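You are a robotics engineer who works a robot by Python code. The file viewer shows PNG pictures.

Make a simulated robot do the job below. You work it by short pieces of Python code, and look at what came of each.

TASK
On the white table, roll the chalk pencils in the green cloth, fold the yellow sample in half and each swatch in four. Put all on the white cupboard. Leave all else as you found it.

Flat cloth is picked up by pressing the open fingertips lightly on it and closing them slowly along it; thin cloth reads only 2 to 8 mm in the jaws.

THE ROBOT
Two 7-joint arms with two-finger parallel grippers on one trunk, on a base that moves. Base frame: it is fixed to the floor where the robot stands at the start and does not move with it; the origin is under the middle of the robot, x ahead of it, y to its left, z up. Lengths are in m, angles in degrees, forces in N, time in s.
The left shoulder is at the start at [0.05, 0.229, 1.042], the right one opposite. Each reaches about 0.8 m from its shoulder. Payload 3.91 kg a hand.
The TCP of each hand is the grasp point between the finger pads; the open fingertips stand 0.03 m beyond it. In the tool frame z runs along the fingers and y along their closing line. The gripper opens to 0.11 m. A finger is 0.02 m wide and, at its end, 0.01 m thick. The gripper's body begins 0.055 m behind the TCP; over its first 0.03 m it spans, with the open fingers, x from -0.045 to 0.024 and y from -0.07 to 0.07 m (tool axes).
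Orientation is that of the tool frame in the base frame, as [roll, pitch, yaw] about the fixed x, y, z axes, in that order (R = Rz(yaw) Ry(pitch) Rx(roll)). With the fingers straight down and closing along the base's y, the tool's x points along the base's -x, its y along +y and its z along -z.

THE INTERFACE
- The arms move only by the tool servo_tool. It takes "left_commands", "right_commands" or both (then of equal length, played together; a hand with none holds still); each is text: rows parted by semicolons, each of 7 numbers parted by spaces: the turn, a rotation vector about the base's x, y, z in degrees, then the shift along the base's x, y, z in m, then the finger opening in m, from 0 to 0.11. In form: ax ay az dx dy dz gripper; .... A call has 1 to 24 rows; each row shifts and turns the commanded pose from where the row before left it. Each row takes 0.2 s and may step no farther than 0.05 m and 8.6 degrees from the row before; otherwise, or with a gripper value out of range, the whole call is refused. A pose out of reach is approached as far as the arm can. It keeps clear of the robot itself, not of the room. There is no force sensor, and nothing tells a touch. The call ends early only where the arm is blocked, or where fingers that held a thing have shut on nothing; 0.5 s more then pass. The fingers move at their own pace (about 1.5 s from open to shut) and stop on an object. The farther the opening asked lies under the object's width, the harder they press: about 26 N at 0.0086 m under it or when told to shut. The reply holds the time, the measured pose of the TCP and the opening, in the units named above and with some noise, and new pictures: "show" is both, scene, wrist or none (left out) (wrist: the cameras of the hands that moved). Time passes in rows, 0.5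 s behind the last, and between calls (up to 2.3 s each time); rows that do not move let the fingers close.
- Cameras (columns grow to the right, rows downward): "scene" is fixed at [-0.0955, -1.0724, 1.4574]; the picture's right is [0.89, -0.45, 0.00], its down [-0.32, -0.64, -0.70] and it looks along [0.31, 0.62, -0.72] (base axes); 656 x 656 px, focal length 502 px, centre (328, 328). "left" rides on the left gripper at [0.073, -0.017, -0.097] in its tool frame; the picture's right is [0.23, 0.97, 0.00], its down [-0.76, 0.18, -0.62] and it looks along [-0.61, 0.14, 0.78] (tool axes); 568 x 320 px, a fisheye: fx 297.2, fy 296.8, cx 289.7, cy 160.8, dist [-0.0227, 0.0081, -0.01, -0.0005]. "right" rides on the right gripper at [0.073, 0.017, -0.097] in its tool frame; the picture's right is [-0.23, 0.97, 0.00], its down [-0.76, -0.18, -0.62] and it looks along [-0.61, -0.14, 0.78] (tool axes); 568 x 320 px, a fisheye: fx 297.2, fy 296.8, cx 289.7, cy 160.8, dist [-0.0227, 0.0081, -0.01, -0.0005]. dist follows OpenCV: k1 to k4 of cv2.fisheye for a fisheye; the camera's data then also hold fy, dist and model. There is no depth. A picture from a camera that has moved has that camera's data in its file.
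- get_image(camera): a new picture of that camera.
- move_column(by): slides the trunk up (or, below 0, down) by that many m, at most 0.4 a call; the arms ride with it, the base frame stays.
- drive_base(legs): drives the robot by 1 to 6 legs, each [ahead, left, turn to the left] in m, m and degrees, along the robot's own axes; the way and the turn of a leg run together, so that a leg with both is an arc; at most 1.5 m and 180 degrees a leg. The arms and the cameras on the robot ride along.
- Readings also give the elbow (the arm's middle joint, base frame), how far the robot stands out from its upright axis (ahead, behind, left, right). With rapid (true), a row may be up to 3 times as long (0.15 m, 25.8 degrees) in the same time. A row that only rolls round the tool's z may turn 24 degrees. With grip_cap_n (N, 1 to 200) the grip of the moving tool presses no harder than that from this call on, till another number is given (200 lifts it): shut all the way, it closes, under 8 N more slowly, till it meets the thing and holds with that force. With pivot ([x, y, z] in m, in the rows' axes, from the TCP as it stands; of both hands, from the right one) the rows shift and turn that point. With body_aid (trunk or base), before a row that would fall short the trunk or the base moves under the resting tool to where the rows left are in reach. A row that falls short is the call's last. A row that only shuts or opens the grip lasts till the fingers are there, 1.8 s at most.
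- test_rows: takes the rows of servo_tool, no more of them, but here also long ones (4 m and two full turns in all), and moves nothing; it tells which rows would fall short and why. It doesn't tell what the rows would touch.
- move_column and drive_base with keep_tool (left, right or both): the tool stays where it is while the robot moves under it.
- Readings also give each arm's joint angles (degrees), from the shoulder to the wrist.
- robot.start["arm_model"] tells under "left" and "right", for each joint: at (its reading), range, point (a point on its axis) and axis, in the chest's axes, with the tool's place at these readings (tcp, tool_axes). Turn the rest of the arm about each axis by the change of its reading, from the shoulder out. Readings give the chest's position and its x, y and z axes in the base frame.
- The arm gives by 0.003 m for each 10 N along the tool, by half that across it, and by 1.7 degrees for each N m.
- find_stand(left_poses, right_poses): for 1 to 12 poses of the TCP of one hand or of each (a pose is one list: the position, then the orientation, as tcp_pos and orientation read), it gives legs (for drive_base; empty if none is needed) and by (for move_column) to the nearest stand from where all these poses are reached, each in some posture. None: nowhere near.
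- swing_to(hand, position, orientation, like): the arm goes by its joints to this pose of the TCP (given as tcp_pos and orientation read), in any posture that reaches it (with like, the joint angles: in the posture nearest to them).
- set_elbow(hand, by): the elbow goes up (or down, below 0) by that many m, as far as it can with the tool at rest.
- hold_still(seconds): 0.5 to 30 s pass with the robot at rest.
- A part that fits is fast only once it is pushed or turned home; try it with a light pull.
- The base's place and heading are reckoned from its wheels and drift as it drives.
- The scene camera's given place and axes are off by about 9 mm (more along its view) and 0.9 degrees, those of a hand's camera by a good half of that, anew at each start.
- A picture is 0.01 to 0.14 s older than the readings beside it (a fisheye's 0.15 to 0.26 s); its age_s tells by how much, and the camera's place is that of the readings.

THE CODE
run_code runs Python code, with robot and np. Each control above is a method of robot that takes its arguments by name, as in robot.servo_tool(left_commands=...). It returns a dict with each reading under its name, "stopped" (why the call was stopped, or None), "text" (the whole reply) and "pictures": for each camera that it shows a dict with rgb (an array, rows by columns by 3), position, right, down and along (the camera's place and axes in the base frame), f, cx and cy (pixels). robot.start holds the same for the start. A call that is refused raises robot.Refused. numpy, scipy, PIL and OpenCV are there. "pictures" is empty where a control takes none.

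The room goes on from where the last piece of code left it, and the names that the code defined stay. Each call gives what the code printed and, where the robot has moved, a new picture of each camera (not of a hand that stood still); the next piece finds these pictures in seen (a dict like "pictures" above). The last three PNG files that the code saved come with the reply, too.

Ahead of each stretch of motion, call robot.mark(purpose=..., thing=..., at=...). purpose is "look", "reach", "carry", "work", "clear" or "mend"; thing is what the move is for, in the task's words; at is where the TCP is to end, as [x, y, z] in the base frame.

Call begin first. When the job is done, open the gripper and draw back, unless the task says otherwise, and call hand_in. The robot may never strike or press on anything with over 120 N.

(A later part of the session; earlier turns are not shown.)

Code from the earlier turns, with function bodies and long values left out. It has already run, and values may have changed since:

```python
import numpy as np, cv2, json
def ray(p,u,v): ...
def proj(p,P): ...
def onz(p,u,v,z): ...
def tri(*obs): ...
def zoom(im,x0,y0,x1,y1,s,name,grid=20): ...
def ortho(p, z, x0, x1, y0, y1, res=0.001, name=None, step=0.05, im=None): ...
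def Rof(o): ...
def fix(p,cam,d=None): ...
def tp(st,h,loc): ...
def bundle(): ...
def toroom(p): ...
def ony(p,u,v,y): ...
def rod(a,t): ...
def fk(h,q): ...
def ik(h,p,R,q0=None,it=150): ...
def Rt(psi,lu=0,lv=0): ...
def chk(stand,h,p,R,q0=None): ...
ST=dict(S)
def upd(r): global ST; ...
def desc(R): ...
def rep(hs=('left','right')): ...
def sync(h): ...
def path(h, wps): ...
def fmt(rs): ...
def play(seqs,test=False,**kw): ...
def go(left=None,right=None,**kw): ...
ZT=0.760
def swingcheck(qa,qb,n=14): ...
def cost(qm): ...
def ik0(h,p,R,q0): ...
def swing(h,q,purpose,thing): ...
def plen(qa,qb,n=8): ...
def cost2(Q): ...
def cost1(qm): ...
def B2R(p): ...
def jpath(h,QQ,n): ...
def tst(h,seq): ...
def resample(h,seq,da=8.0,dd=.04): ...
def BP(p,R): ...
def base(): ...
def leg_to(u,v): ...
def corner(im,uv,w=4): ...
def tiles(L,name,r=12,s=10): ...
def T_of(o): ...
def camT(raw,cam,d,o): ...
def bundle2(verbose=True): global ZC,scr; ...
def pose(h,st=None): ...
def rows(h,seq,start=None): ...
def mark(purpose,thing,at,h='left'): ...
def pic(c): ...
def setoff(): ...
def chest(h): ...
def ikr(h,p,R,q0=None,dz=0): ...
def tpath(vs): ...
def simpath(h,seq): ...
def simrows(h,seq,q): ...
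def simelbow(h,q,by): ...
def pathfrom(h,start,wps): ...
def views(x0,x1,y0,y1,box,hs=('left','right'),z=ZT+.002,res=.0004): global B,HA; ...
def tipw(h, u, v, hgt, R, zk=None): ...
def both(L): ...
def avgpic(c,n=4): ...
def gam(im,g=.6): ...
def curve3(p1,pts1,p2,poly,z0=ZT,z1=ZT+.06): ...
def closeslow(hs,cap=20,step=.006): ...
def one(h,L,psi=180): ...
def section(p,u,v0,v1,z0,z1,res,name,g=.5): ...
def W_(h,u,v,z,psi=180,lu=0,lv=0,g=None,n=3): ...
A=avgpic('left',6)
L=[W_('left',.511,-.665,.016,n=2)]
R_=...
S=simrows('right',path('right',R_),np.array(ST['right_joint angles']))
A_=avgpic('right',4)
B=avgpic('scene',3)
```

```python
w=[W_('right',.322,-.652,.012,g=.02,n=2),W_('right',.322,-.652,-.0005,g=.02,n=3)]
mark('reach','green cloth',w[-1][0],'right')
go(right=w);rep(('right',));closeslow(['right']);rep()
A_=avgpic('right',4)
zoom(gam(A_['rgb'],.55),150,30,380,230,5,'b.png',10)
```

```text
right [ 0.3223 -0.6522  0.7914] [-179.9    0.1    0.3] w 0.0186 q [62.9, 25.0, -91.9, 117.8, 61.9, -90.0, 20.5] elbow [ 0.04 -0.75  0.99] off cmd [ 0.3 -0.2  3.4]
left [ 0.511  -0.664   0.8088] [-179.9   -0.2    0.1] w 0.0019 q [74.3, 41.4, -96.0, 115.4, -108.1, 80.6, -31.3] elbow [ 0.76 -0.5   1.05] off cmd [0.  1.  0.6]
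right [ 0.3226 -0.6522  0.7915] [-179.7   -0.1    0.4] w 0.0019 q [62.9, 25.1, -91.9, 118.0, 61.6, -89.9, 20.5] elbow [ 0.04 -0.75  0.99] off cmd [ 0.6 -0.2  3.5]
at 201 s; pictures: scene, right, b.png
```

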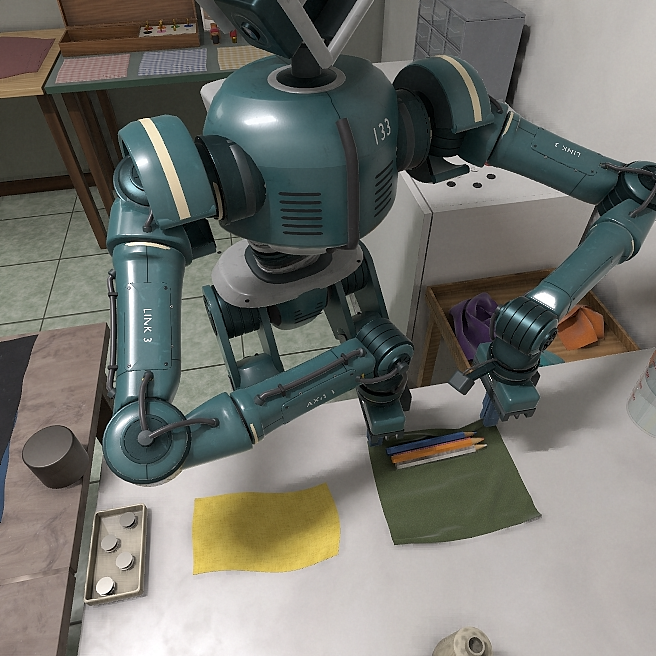

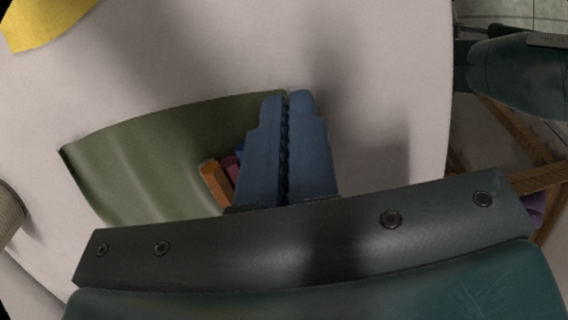

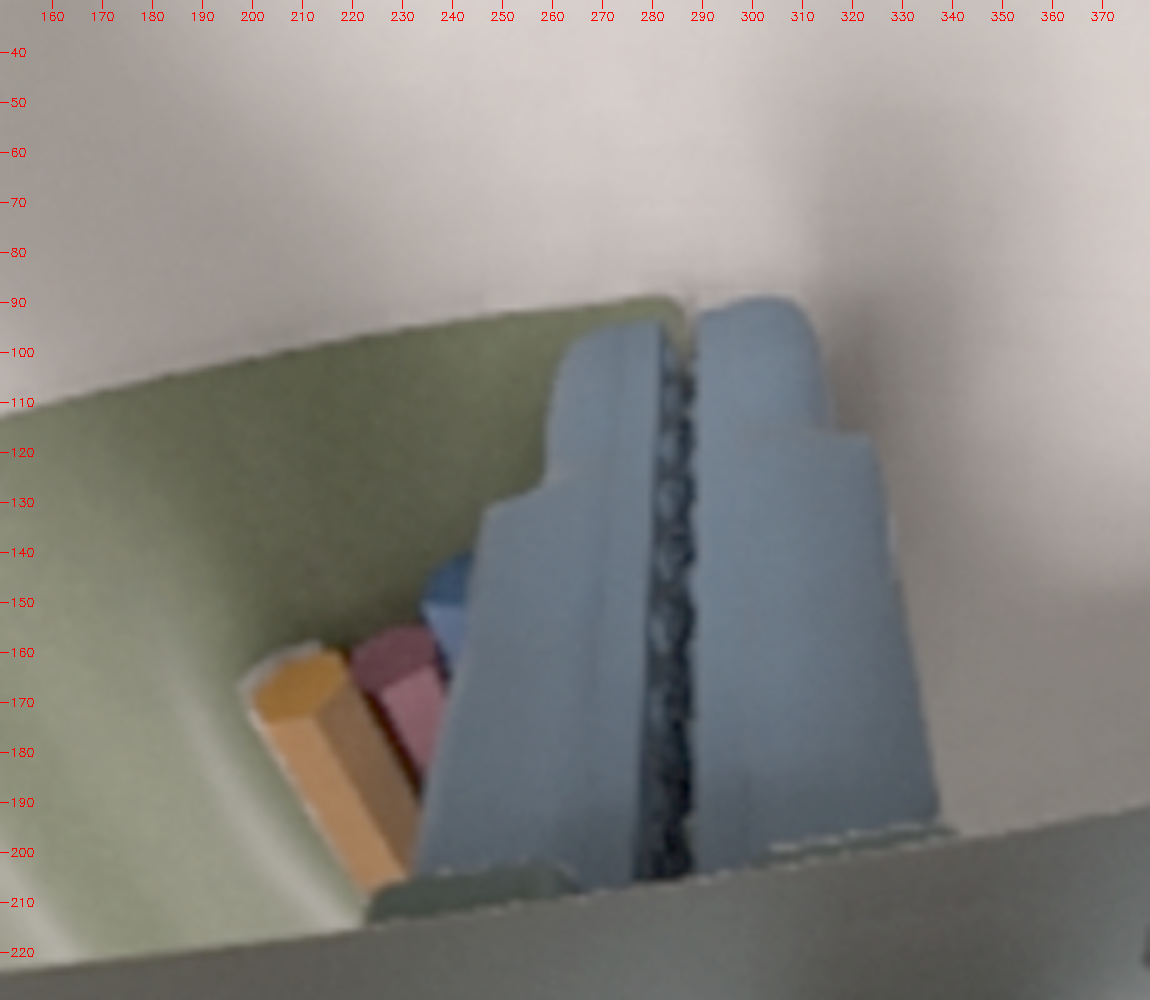

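```python
uL,uR=.512,.321
def pair(Ls,dv=0,dh=0):
    return dict(left=[W_('left',uL,v,z,lv=lv,g=g,n=n) for v,z,lv,g,n in Ls],right=[W_('right',uR,v+dv,z+dh,lv=lv,g=g,n=n) for v,z,lv,g,n in Ls])
P_=pair([(-.668,.022,0,None,3),(-.68,.031,0,None,3),(-.696,.038,0,None,4)],0,.008)
mark('work','green cloth',P_['left'][-1][0])
go(**P_);rep()
A_=avgpic('right',4);A=avgpic('left',4)
zoom(gam(A_['rgb'],.5),150,30,380,230,5,'a.png',10)
zoom(gam(A['rgb'],.5),150,0,380,180,5,'b.png',10)
```

```text
left [ 0.5129 -0.6949  0.8313] [180.   -0.1   0.1] w 0.0019 q [76.9, 38.8, -93.5, 110.0, -103.8, 82.7, -34.9] elbow [ 0.76 -0.52  1.06] off cmd [0.9 1.1 1.1]
right [ 0.3208 -0.6958  0.8352] [-179.8   -0.1    0.2] w 0.0015 q [68.8, 27.7, -87.0, 115.6, 69.9, -91.8, 14.3] elbow [ 0.03 -0.76  1.02] off cmd [-0.2  0.2  0.7]
at 203 s; pictures: scene, right, left, a.png, b.png
```

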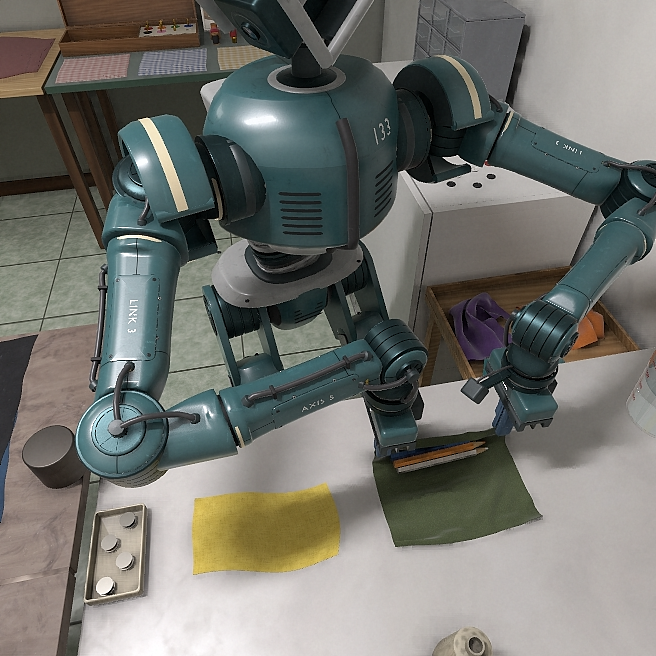

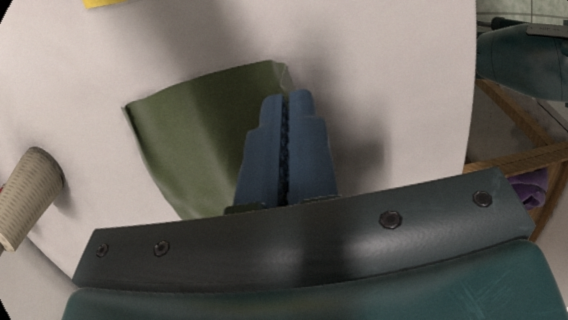

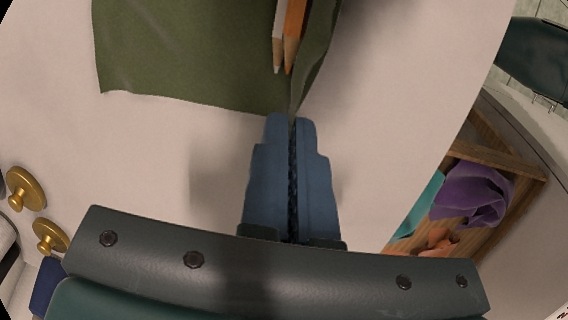

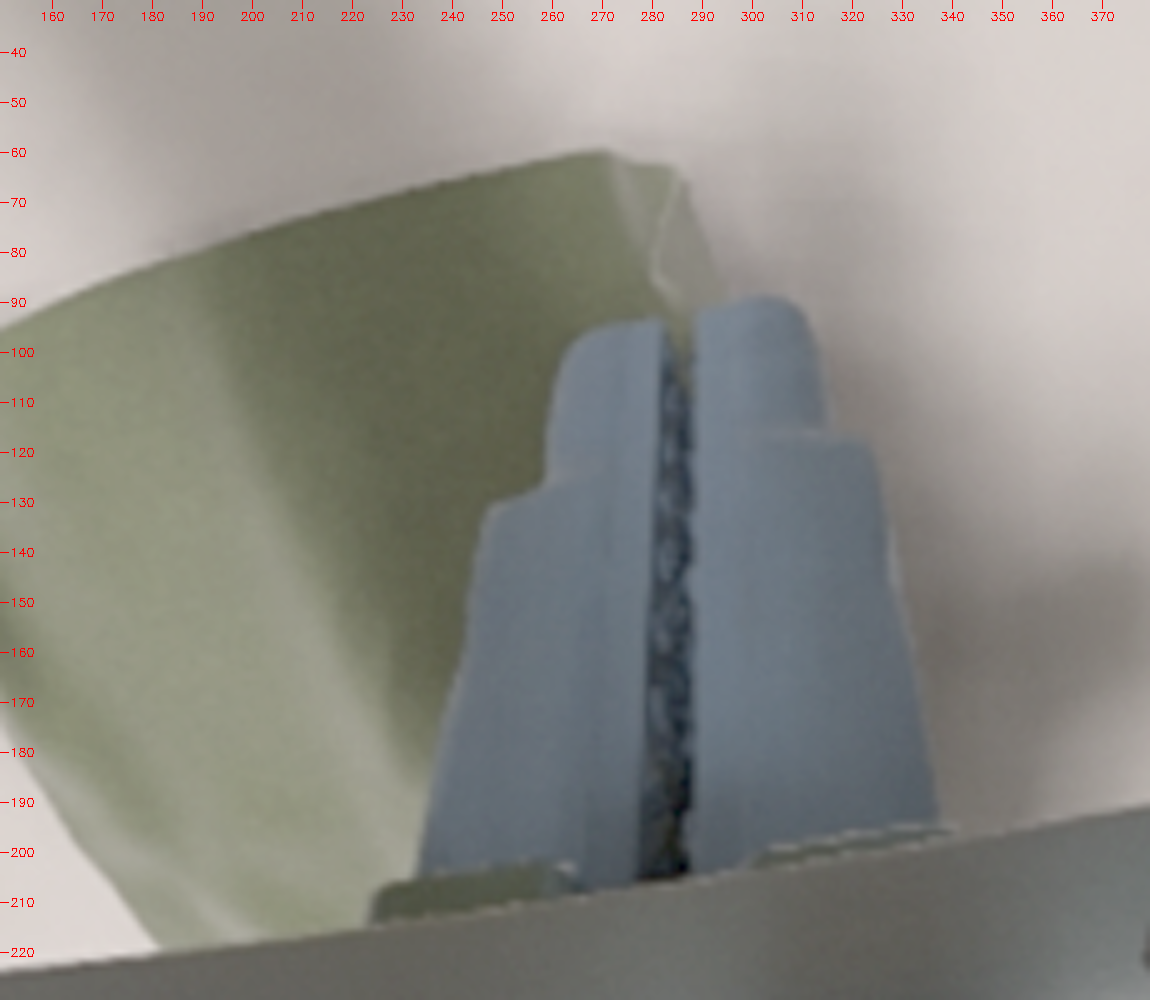

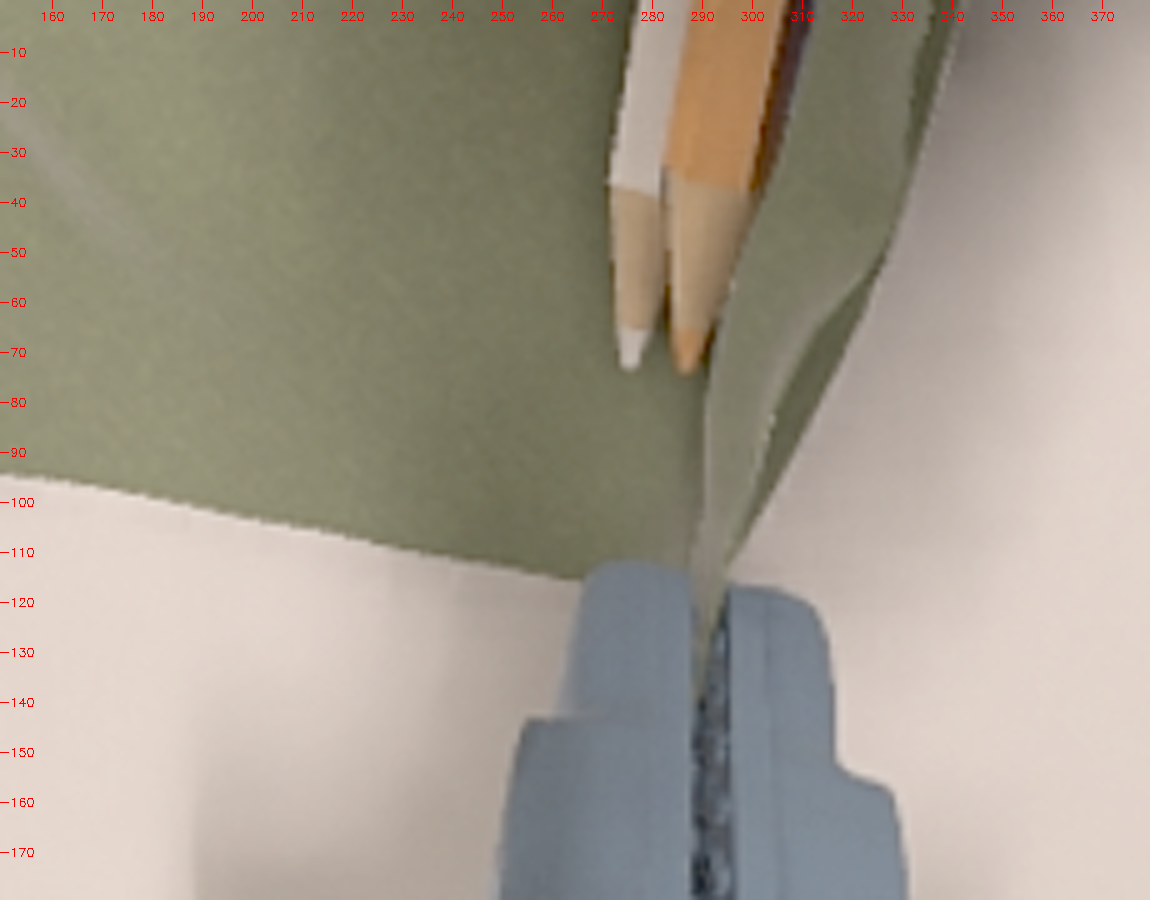

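```python
uL,uR=.514,.318
P_=pair([(-.71,.048,0,None,3),(-.727,.055,0,None,4)],0,.008)
mark('work','green cloth',P_['left'][-1][0])
go(**P_);rep()
A_=avgpic('right',4);A=avgpic('left',4);B=avgpic('scene',3)
zoom(gam(A_['rgb'],.5),150,10,380,210,5,'a.png',10)
zoom(gam(A['rgb'],.5),180,0,410,180,5,'b.png',10)
zoom(gam(B['rgb'],.6),360,410,560,560,6,'c.png',10)
```

```text
left [ 0.5143 -0.726   0.848 ] [180.   -0.1   0. ] w 0.0019 q [78.9, 35.6, -91.7, 103.5, -100.8, 84.3, -38.8] elbow [ 0.75 -0.53  1.07] off cmd [0.3 1.  0.8]
right [ 0.3181 -0.7273  0.8519] [-179.8   -0.1    0.3] w 0.0015 q [71.1, 29.2, -84.7, 112.1, 73.0, -92.4, 8.9] elbow [ 0.03 -0.77  1.03] off cmd [ 0.1 -0.3  0.4]
at 205 s; pictures: scene, right, left, a.png, b.png, c.png
```

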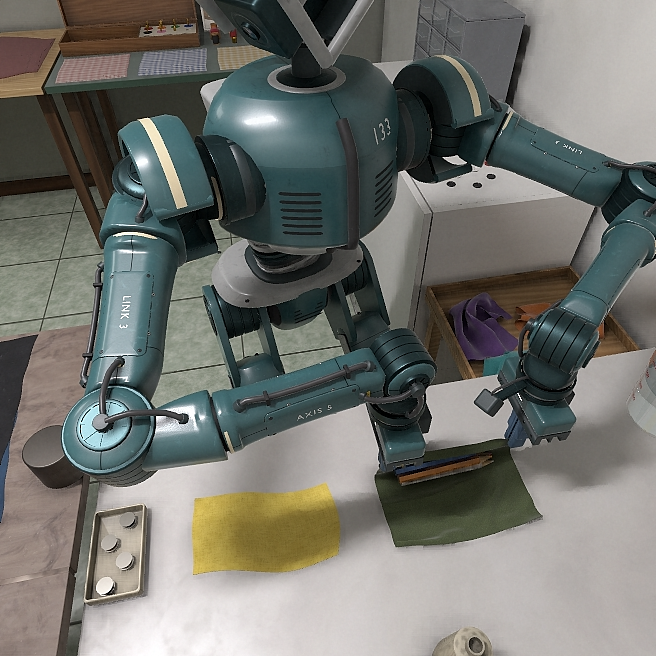

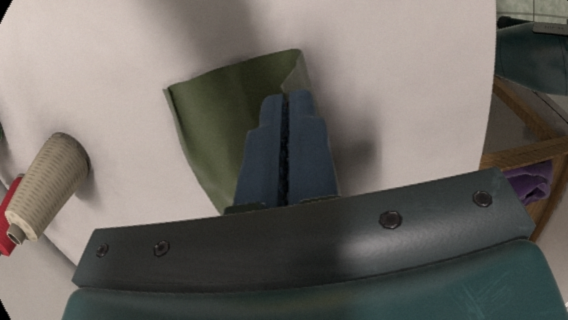

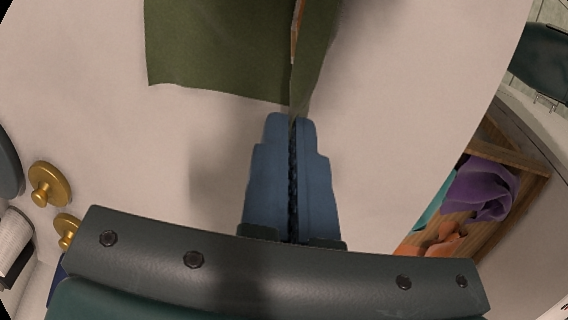

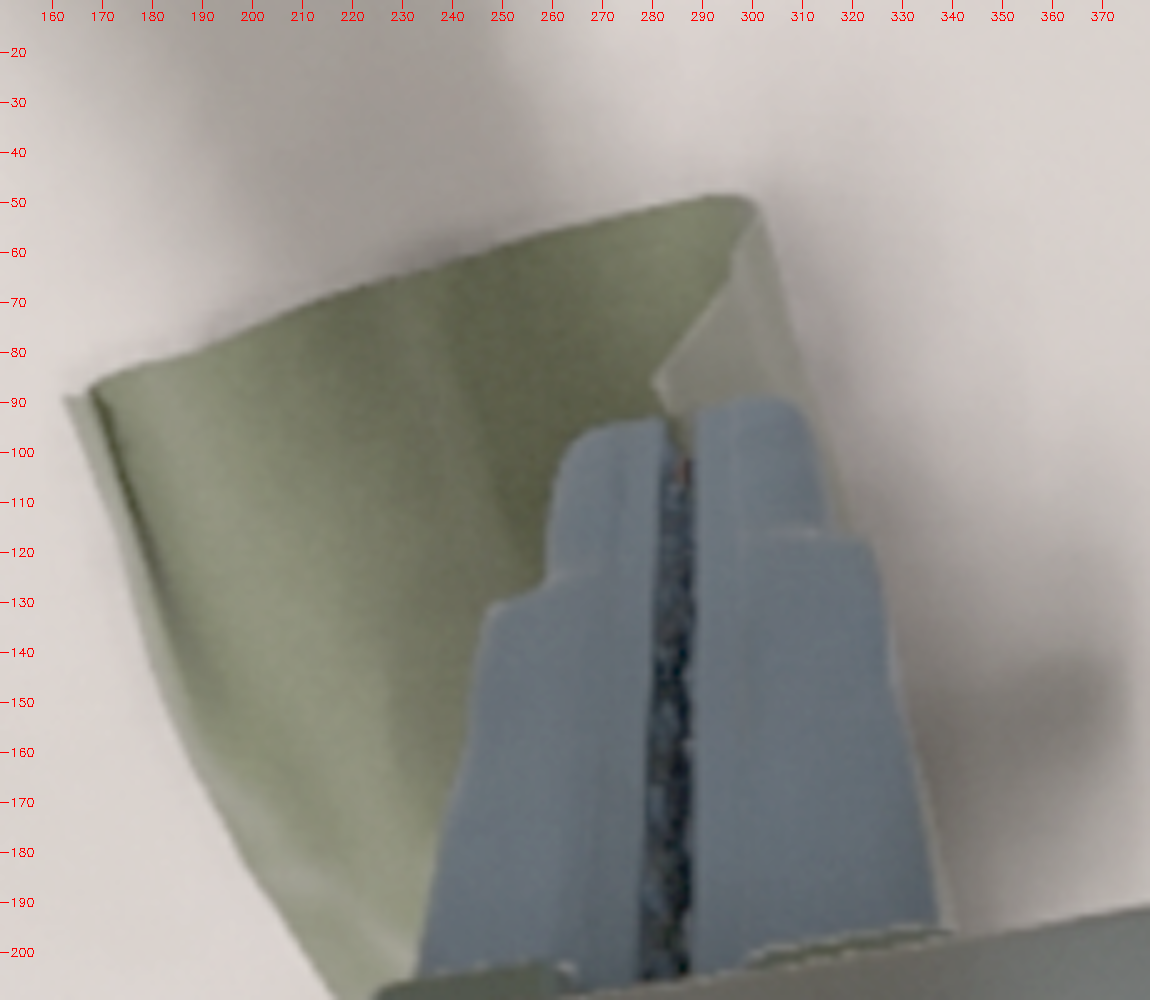

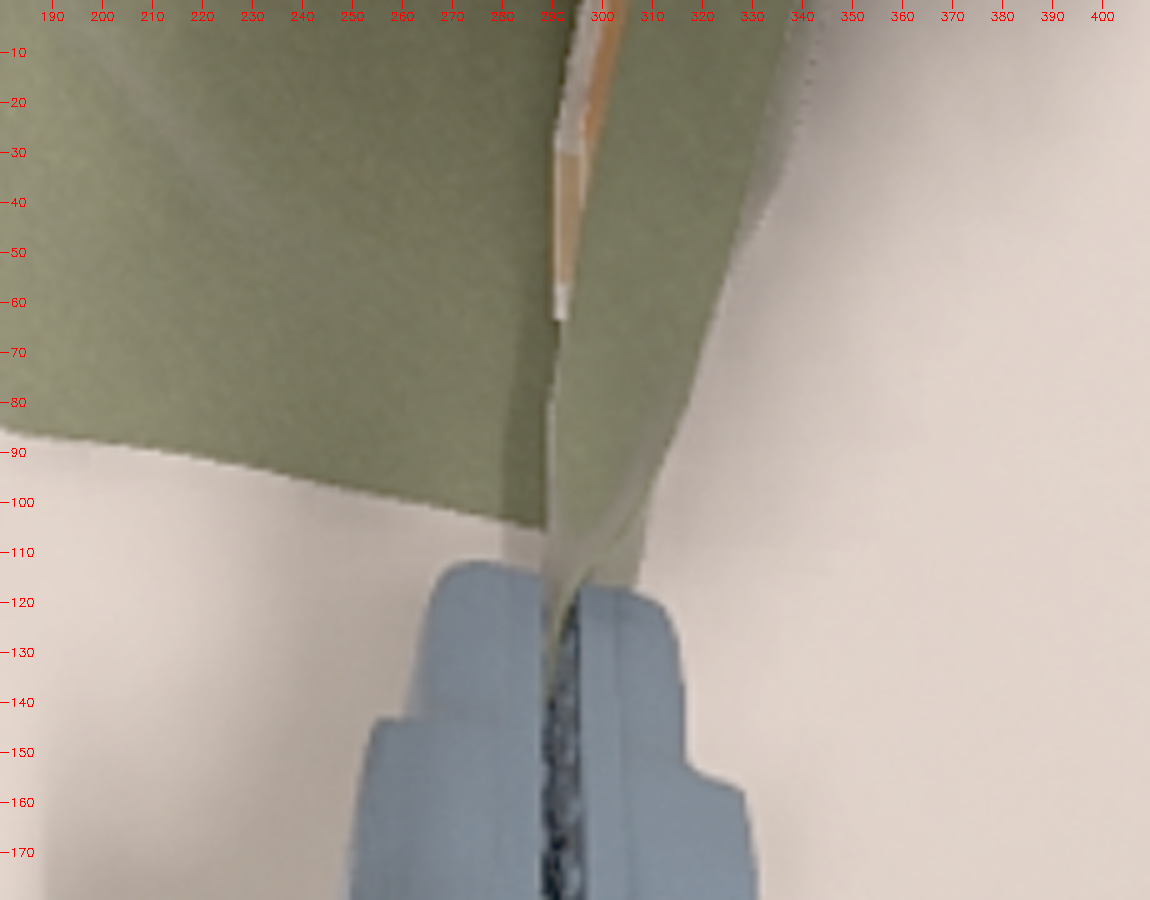

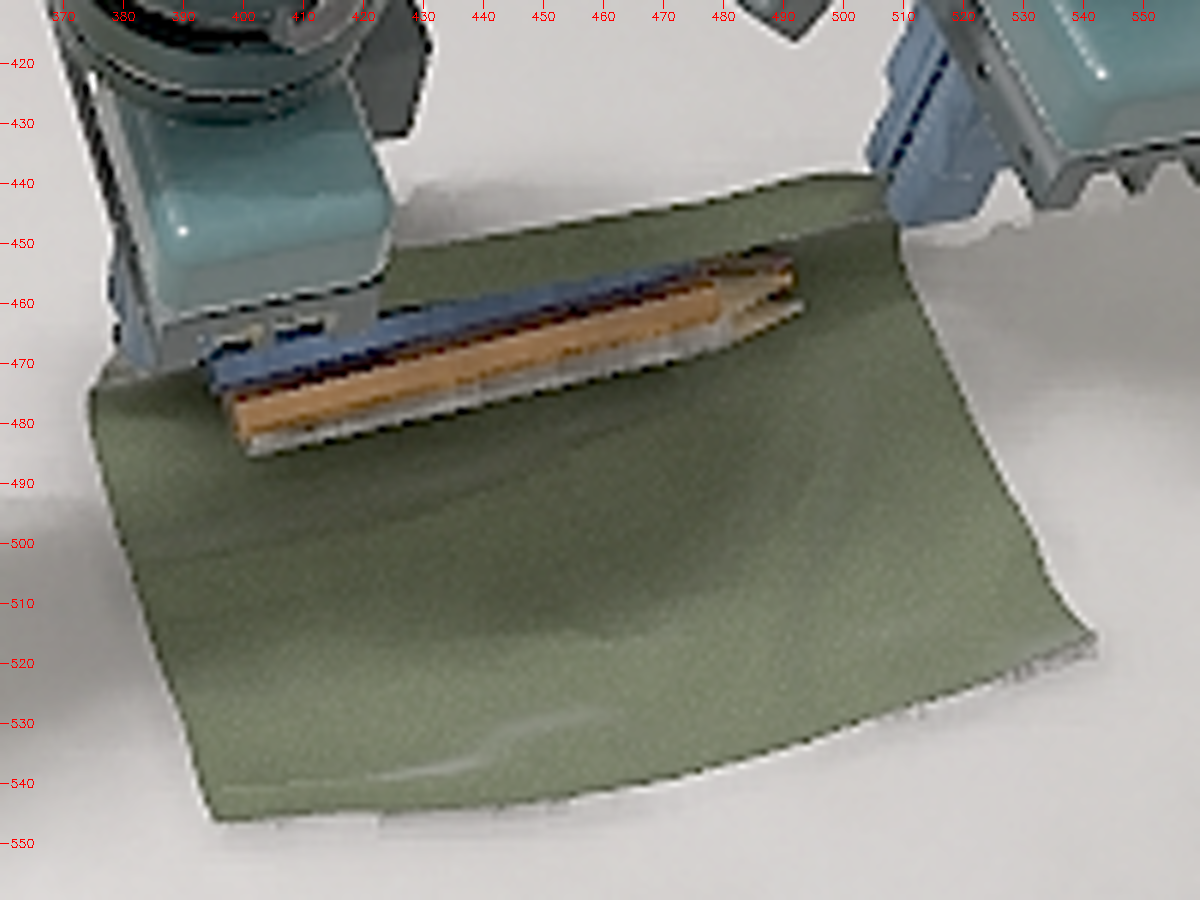

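```python
print('white tip',tri((A,291.5,63),(B,493,460.5)))
for n,px,z in[('white tip',(493,460.5),.768),('orange tip',(491.5,456),.778),('white butt low',(401,485.5),.764),('orange butt',(399,480),.778),('blue butt',(395,472),.768),('blue butt',(395,472),.775),('far -u',(395,546),.762),('far +u',(542,516),.768),('fold -u',(375,476),.768)]: print(n,onz(B,*px,z))
print('rear fold right cam',onz(A_,301,51,.768),onz(A_,293,48,.762), 'far corner',onz(A_,162.5,88.5,.766),onz(A_,168,87,.763))
print('left',onz(A,339,30,.768),onz(A,291.5,63,.768))
```

```text
white tip (array([ 0.4969, -0.7277,  0.7641]), [0.00013098065207686738, 0.00013098065207676926])
white tip [ 0.495  -0.7296  0.768 ]
orange tip [ 0.4914 -0.7267  0.778 ]
white butt low [ 0.3458 -0.7396  0.764 ]
orange butt [ 0.3421 -0.737   0.778 ]
blue butt [ 0.3422 -0.7187  0.768 ]
blue butt [ 0.3406 -0.7221  0.775 ]
far -u [ 0.3128 -0.8222  0.762 ]
far +u [ 0.5272 -0.8244  0.768 ]
fold -u [ 0.3109 -0.7191  0.768 ]
rear fold right cam [ 0.3069 -0.7183  0.768 ] [ 0.3057 -0.7232  0.762 ] far corner [ 0.3087 -0.8197  0.766 ] [ 0.3099 -0.8167  0.763 ]
left [ 0.4676 -0.7056  0.768 ] [ 0.4957 -0.7281  0.768 ]
at 205 s; pictures: none, as the robot has not moved
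```

```python
L=one('left',[(.514,-.741,.044,0,-7,None,3),(.514,-.747,.030,0,-15,None,3),(.514,-.746,.017,0,-22,None,3),(.514,-.743,.008,0,-25,None,3)])
R_=one('right',[(.318,-.749,.050,0,-7,None,3),(.318,-.758,.033,0,-15,None,3),(.318,-.757,.018,0,-22,None,3),(.318,-.753,.008,0,-25,None,3)])
r=go(left=L,right=R_,test=True)
if 'every row' in r['text']:
    mark('work','green cloth',L[-1][0])
    go(left=L,right=R_);rep()
A_=avgpic('right',4);A=avgpic('left',4);B=avgpic('scene',3)
zoom(gam(A_['rgb'],.5),170,30,430,230,4,'a.png',10)
zoom(gam(A['rgb'],.5),180,0,440,180,4,'b.png',10)
zoom(gam(B['rgb'],.6),360,410,560,560,6,'c.png',10)
```

```text
every row is in reach
left [ 0.5143 -0.755   0.7987] [-179.8   -0.1  -25.1] w 0.0019 q [74.8, 17.4, -93.8, 66.5, -86.7, 97.9, -57.0] elbow [ 0.67 -0.59  1.04] off cmd [0.3 0.6 1.3]
right [ 0.3183 -0.7658  0.7945] [-180.     0.2  -24.9] w 0.0015 q [64.2, 24.9, -80.7, 82.2, 91.0, -92.3, -16.8] elbow [ 0.05 -0.76  1.  ] off cmd [ 0.3 -0.1  0.8]
at 208 s; pictures: scene, right, left, a.png, b.png, c.png
```

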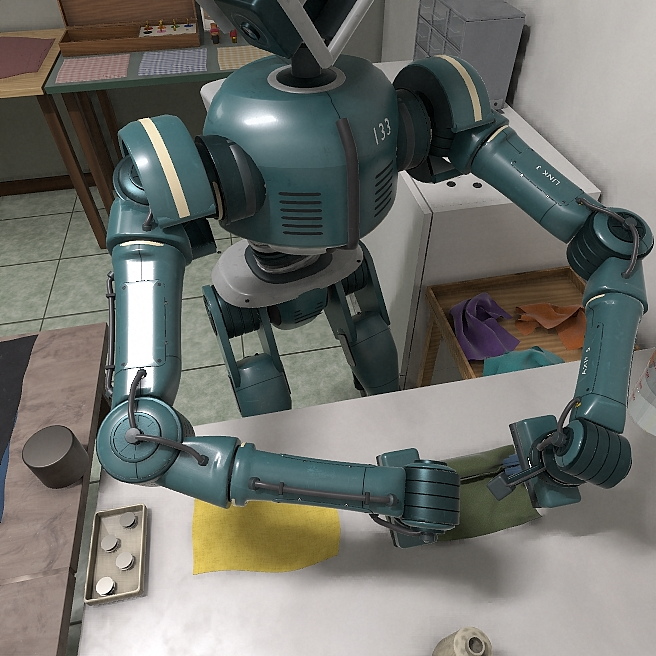

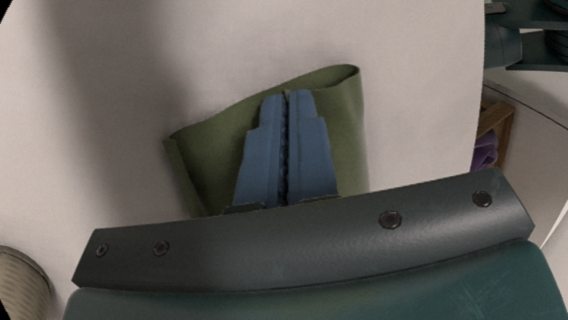

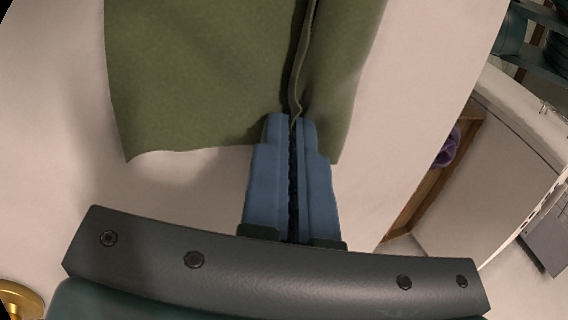

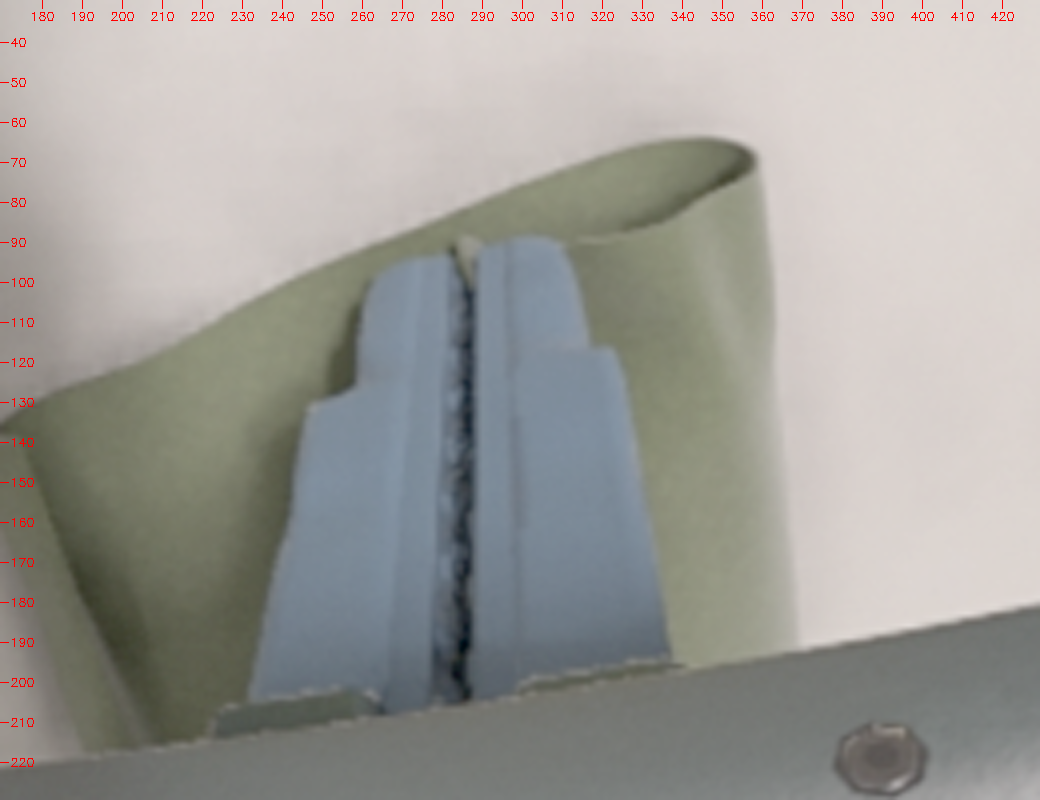

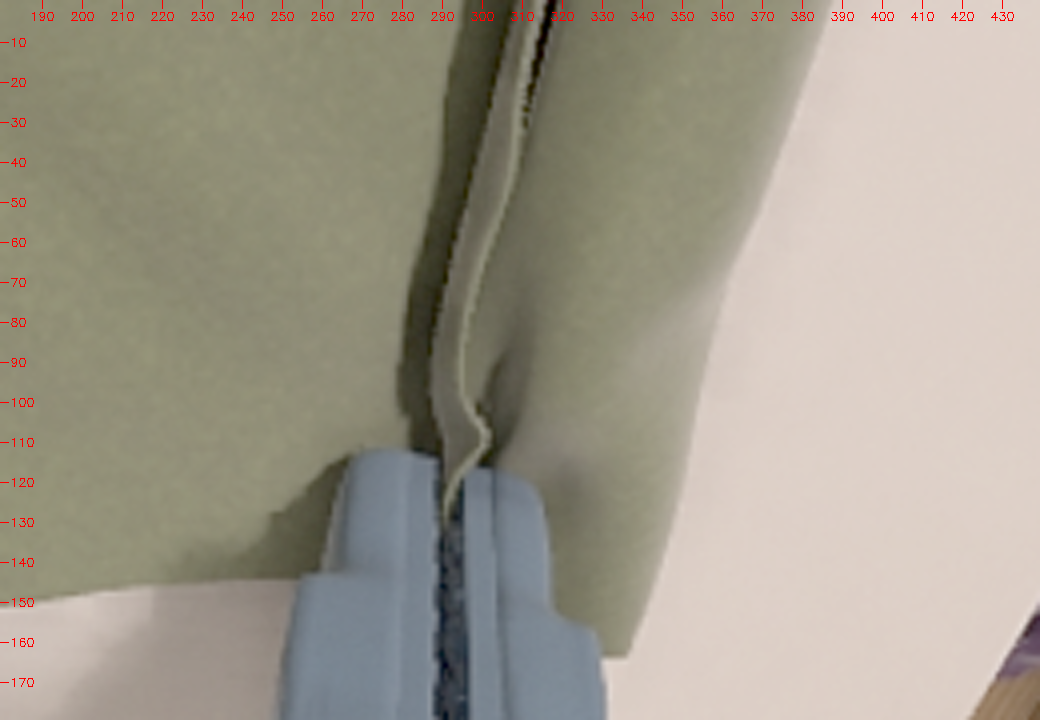

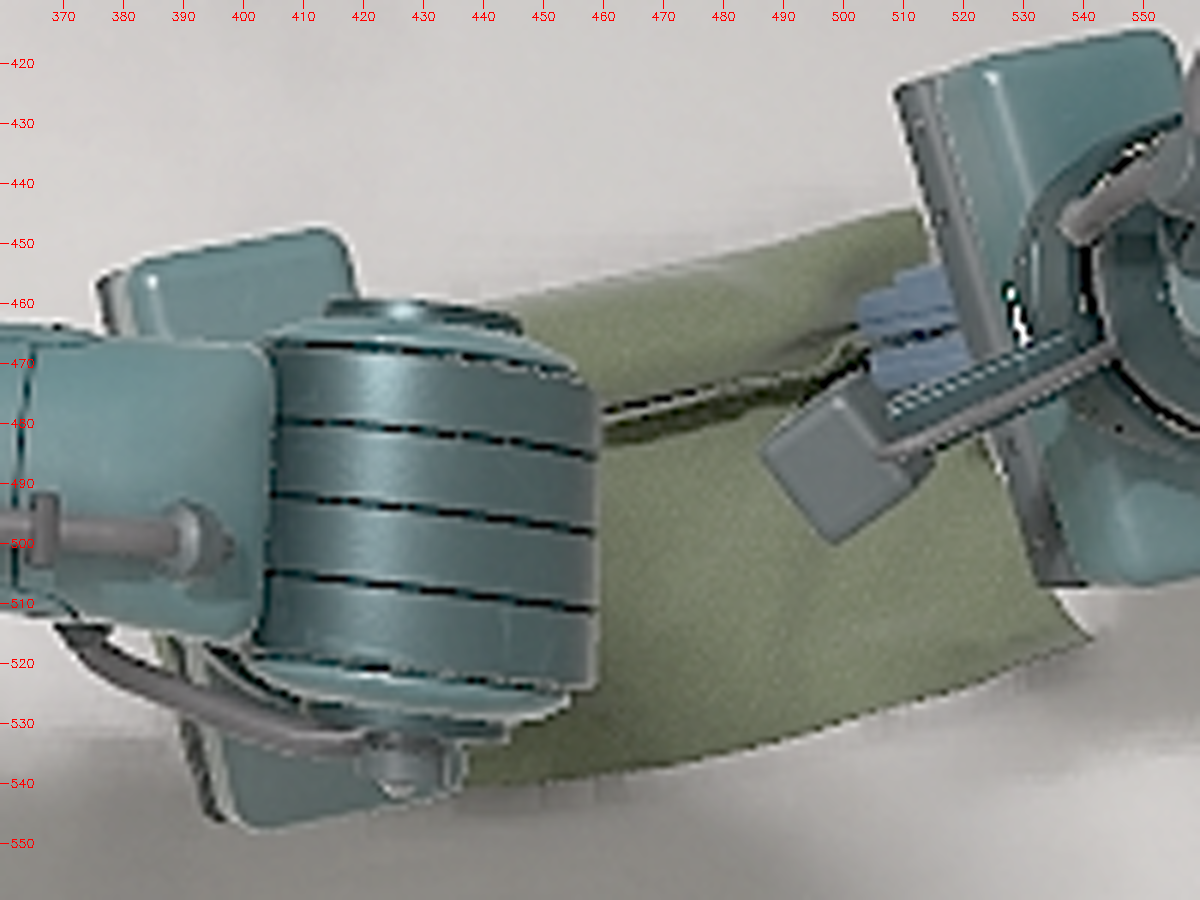

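```python
def cross(p1,pts1,p2,pts2):
    # for each point in pic 1 find the best match on polyline in pic 2
    P2=np.array(pts2,float);t=np.linspace(0,len(P2)-1,200);Q=np.stack([np.interp(t,np.arange(len(P2)),P2[:,i]) for i in (0,1)],1)
    for a in pts1:
        best=min((tri((p1,*a),(p2,*q)) for q in Q),key=lambda x:x[1][0]);print(a,np.round(best[0],4),round(best[1][0],4))
print('edge');cross(A,[(313,0),(309,30),(299,65),(295,90)],B,[(460,478.3),(480,473.3),(495,469.5),(502,466)])
print('lower bend');cross(A,[(305,0),(298,35),(291,65),(287,90)],B,[(460,480),(480,475.5),(495,472.5),(502,468.5)])
for px in[(388,0),(375,35),(360,70),(352,110),(336,163)]:print('rear',onz(A,*px,.77))
for px in[(359,68),(363,110),(368,190)]:print('rear r',onz(A_,*px,.77))
```

```text
edge
(313, 0) [ 0.4477 -0.7502  0.776 ] 0.0
(309, 30) [ 0.4587 -0.7528  0.7834] 0.0001
(299, 65) [ 0.4762 -0.7487  0.7762] 0.0001
(295, 90) [ 0.4861 -0.7499  0.7805] 0.0001
lower bend
(305, 0) [ 0.4489 -0.7509  0.771 ] 0.0
(298, 35) [ 0.4633 -0.7524  0.7756] 0.0
(291, 65) [ 0.4758 -0.7534  0.7781] 0.0
(287, 90) [ 0.4856 -0.7544  0.7817] 0.0
rear [ 0.4389 -0.7067  0.77  ]
rear [ 0.4583 -0.7073  0.77  ]
rear [ 0.4784 -0.7089  0.77  ]
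rear [ 0.5028 -0.704   0.77  ]
rear [ 0.542  -0.6998  0.77  ]
rear r [ 0.3088 -0.7125  0.77  ]
rear r [ 0.3341 -0.7132  0.77  ]
rear r [ 0.3969 -0.7146  0.77  ]
at 208 s; pictures: none, as the robot has not moved
```

```python
L=one('left',[(.514,-.744,.009,0,-18,.012,2),(.514,-.747,.006,0,-5,.012,2),(.514,-.765,.0045,0,0,.012,3),(.515,-.785,.025,0,0,.02,3),(.515,-.812,.035,0,0,.02,3)])
R_=one('right',[(.318,-.754,.009,0,-18,.012,2),(.318,-.757,.006,0,-5,.012,2),(.318,-.775,.0045,0,0,.012,3),(.319,-.792,.025,0,0,.02,3),(.321,-.812,.035,0,0,.02,3)])
mark('work','green cloth',L[-1][0])
go(left=L,right=R_);rep()
A_=avgpic('right',4);A=avgpic('left',4);B=avgpic('scene',3)
ortho(A_,ZT+.003,.28,.48,-.87,-.67,.0002,'a.png',.01,im=gam(A_['rgb'],.55))
ortho(A,ZT+.003,.40,.60,-.87,-.67,.0002,'b.png',.01,im=gam(A['rgb'],.55))
zoom(gam(A_['rgb'],.5),200,10,480,230,4,'c.png',10)
```

```text
left [ 0.516  -0.8112  0.8284] [-179.7    0.2   -0.3] w 0.0198 q [78.1, 23.4, -91.3, 78.5, -99.3, 82.1, -51.3] elbow [ 0.7  -0.58  1.06] off cmd [1.  0.8 1.2]
right [ 0.3208 -0.8127  0.8241] [-179.9    0.1    0. ] w 0.0198 q [70.7, 27.6, -84.4, 93.3, 72.8, -87.6, -7.4] elbow [ 0.03 -0.77  1.03] off cmd [-0.2 -0.7  0.6]
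at 211 s; pictures: scene, right, left, a.png, b.png, c.png
```

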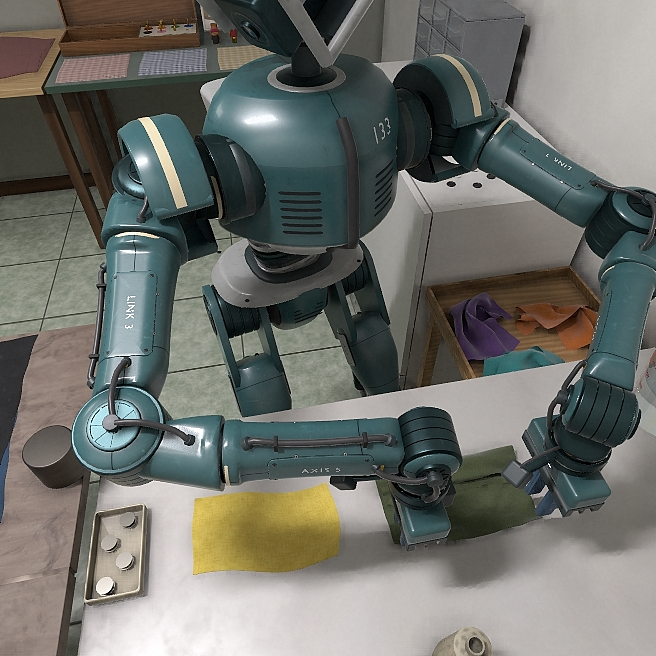

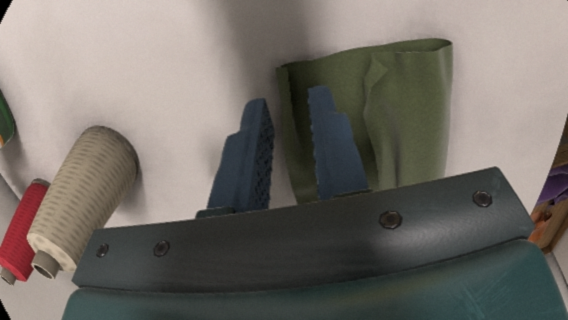

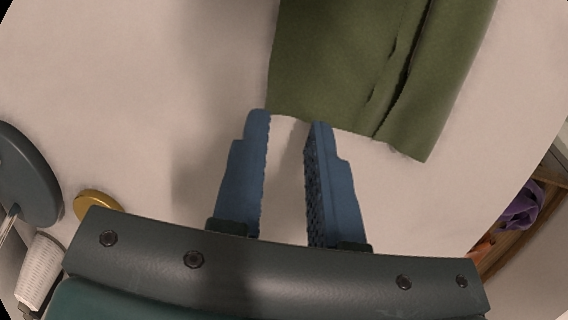

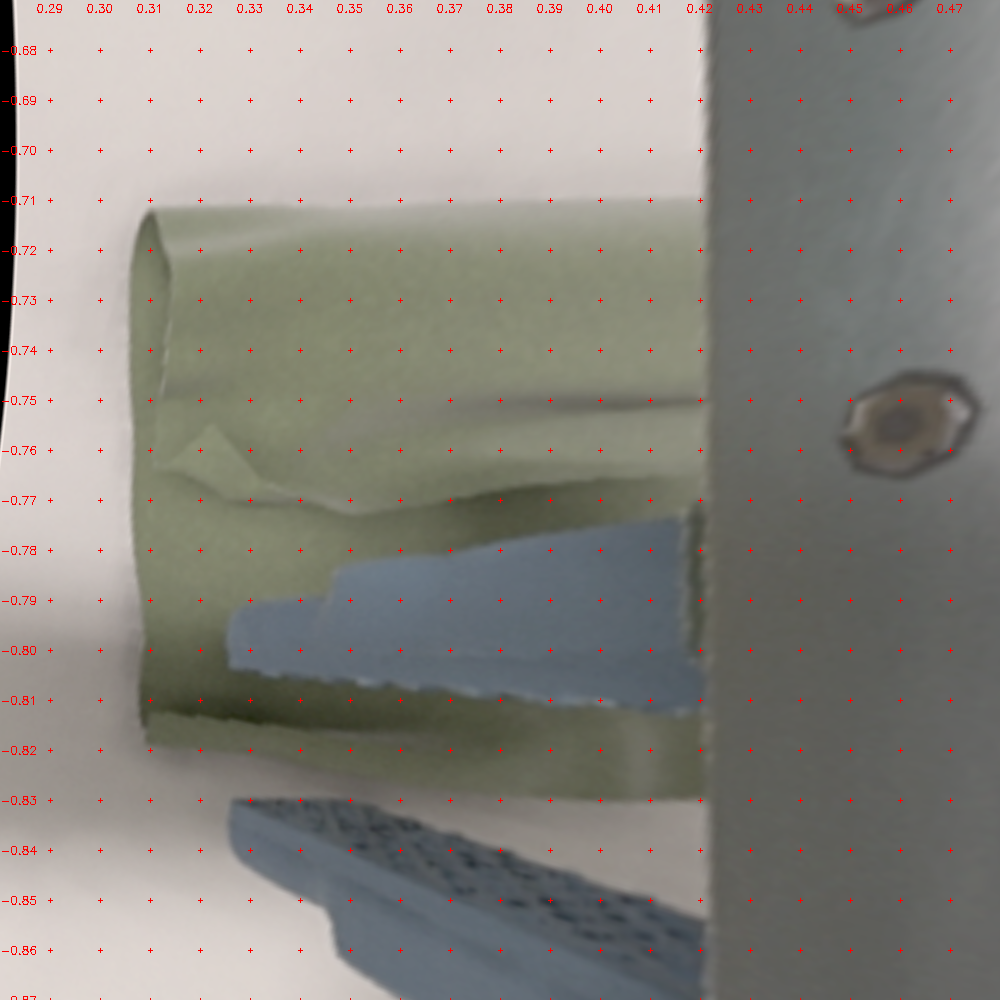

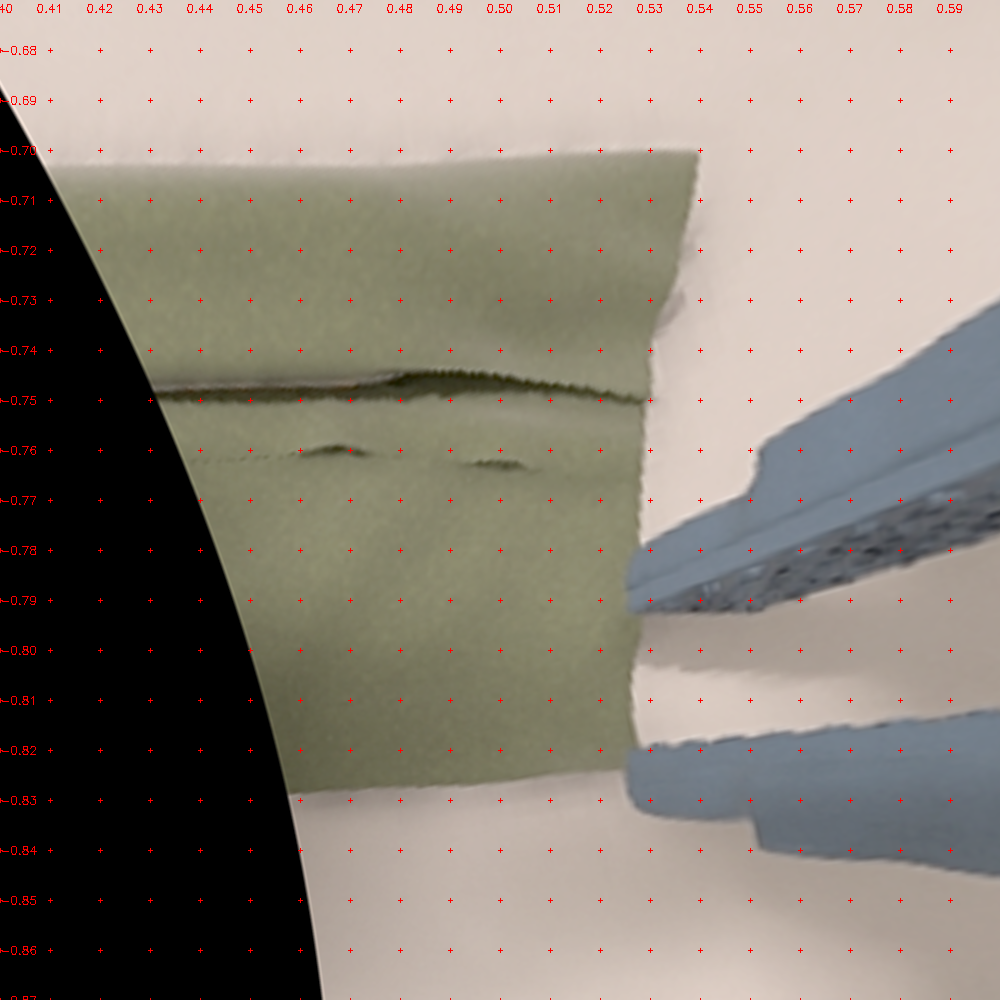

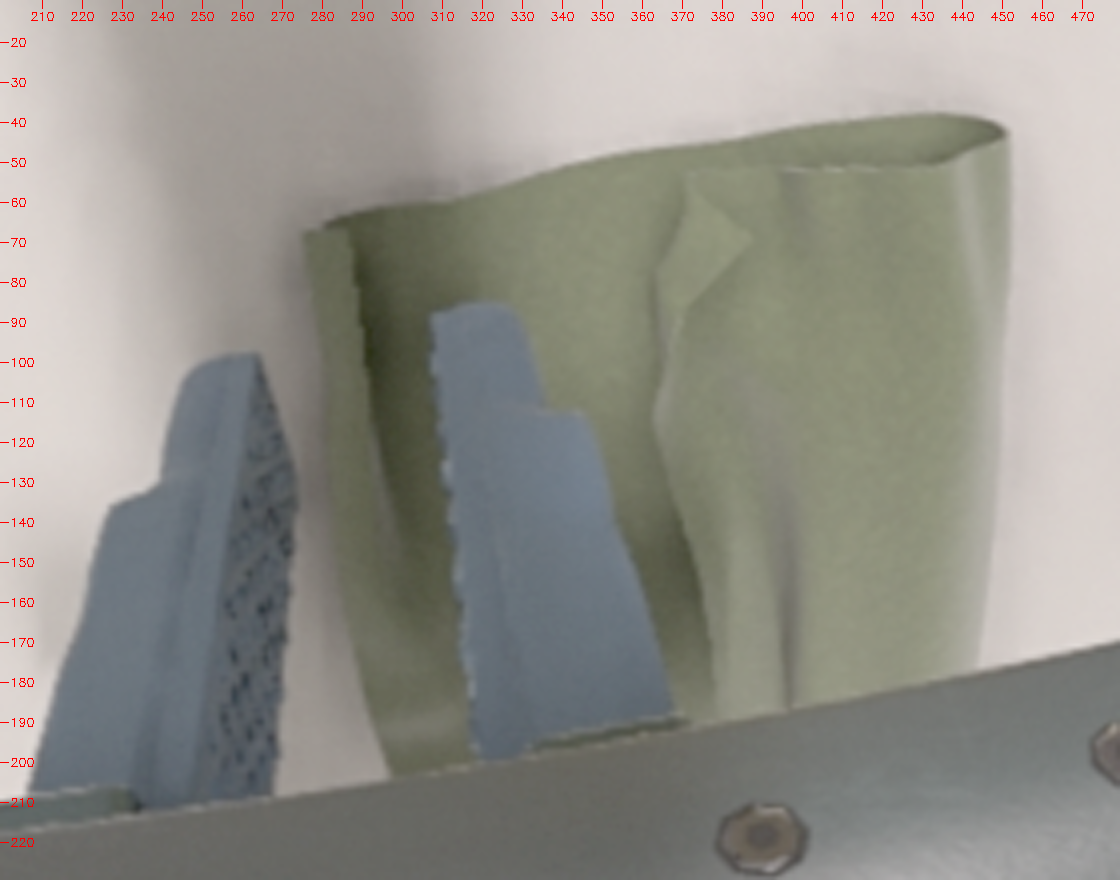

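```python
L=[W_('left',.515,-.8178,.012,g=.02,n=2),W_('left',.515,-.8178,-.0005,g=.02,n=3)]
R_=[W_('right',.320,-.8145,.012,g=.02,n=2),W_('right',.320,-.8145,-.0005,g=.02,n=3)]
mark('reach','green cloth',L[-1][0])
go(left=L,right=R_);rep();closeslow(['left','right']);rep()
A_=avgpic('right',4);A=avgpic('left',4)
ortho(A_,ZT+.008,.28,.48,-.87,-.67,.0002,'a.png',.01,im=gam(A_['rgb'],.55))
ortho(A,ZT+.008,.40,.60,-.87,-.67,.0002,'b.png',.01,im=gam(A['rgb'],.55))
```

```text
left [ 0.5151 -0.8174  0.7948] [-179.7   -0.4   -0.2] w 0.0198 q [75.3, 21.1, -92.7, 73.9, -101.3, 79.0, -52.8] elbow [ 0.69 -0.58  1.05] off cmd [0.1 0.4 3.1]
right [ 0.3203 -0.8148  0.7908] [-179.9    0.1    0.1] w 0.0198 q [68.8, 26.9, -87.2, 90.3, 71.0, -83.4, -8.6] elbow [ 0.04 -0.77  1.02] off cmd [ 0.3 -0.3  2.8]
left [ 0.515  -0.8173  0.7948] [-179.7   -0.1   -0.1] w 0.0015 q [75.3, 21.3, -92.6, 74.1, -101.3, 78.9, -52.9] elbow [ 0.69 -0.58  1.05] off cmd [-0.   0.5  3.1]
right [ 0.3206 -0.8143  0.7908] [-179.8    0.1    0.4] w 0.0057 q [68.8, 26.9, -87.3, 90.6, 70.7, -83.4, -8.4] elbow [ 0.04 -0.77  1.02] off cmd [0.6 0.2 2.8]
at 214 s; pictures: scene, right, left, a.png, b.png
```

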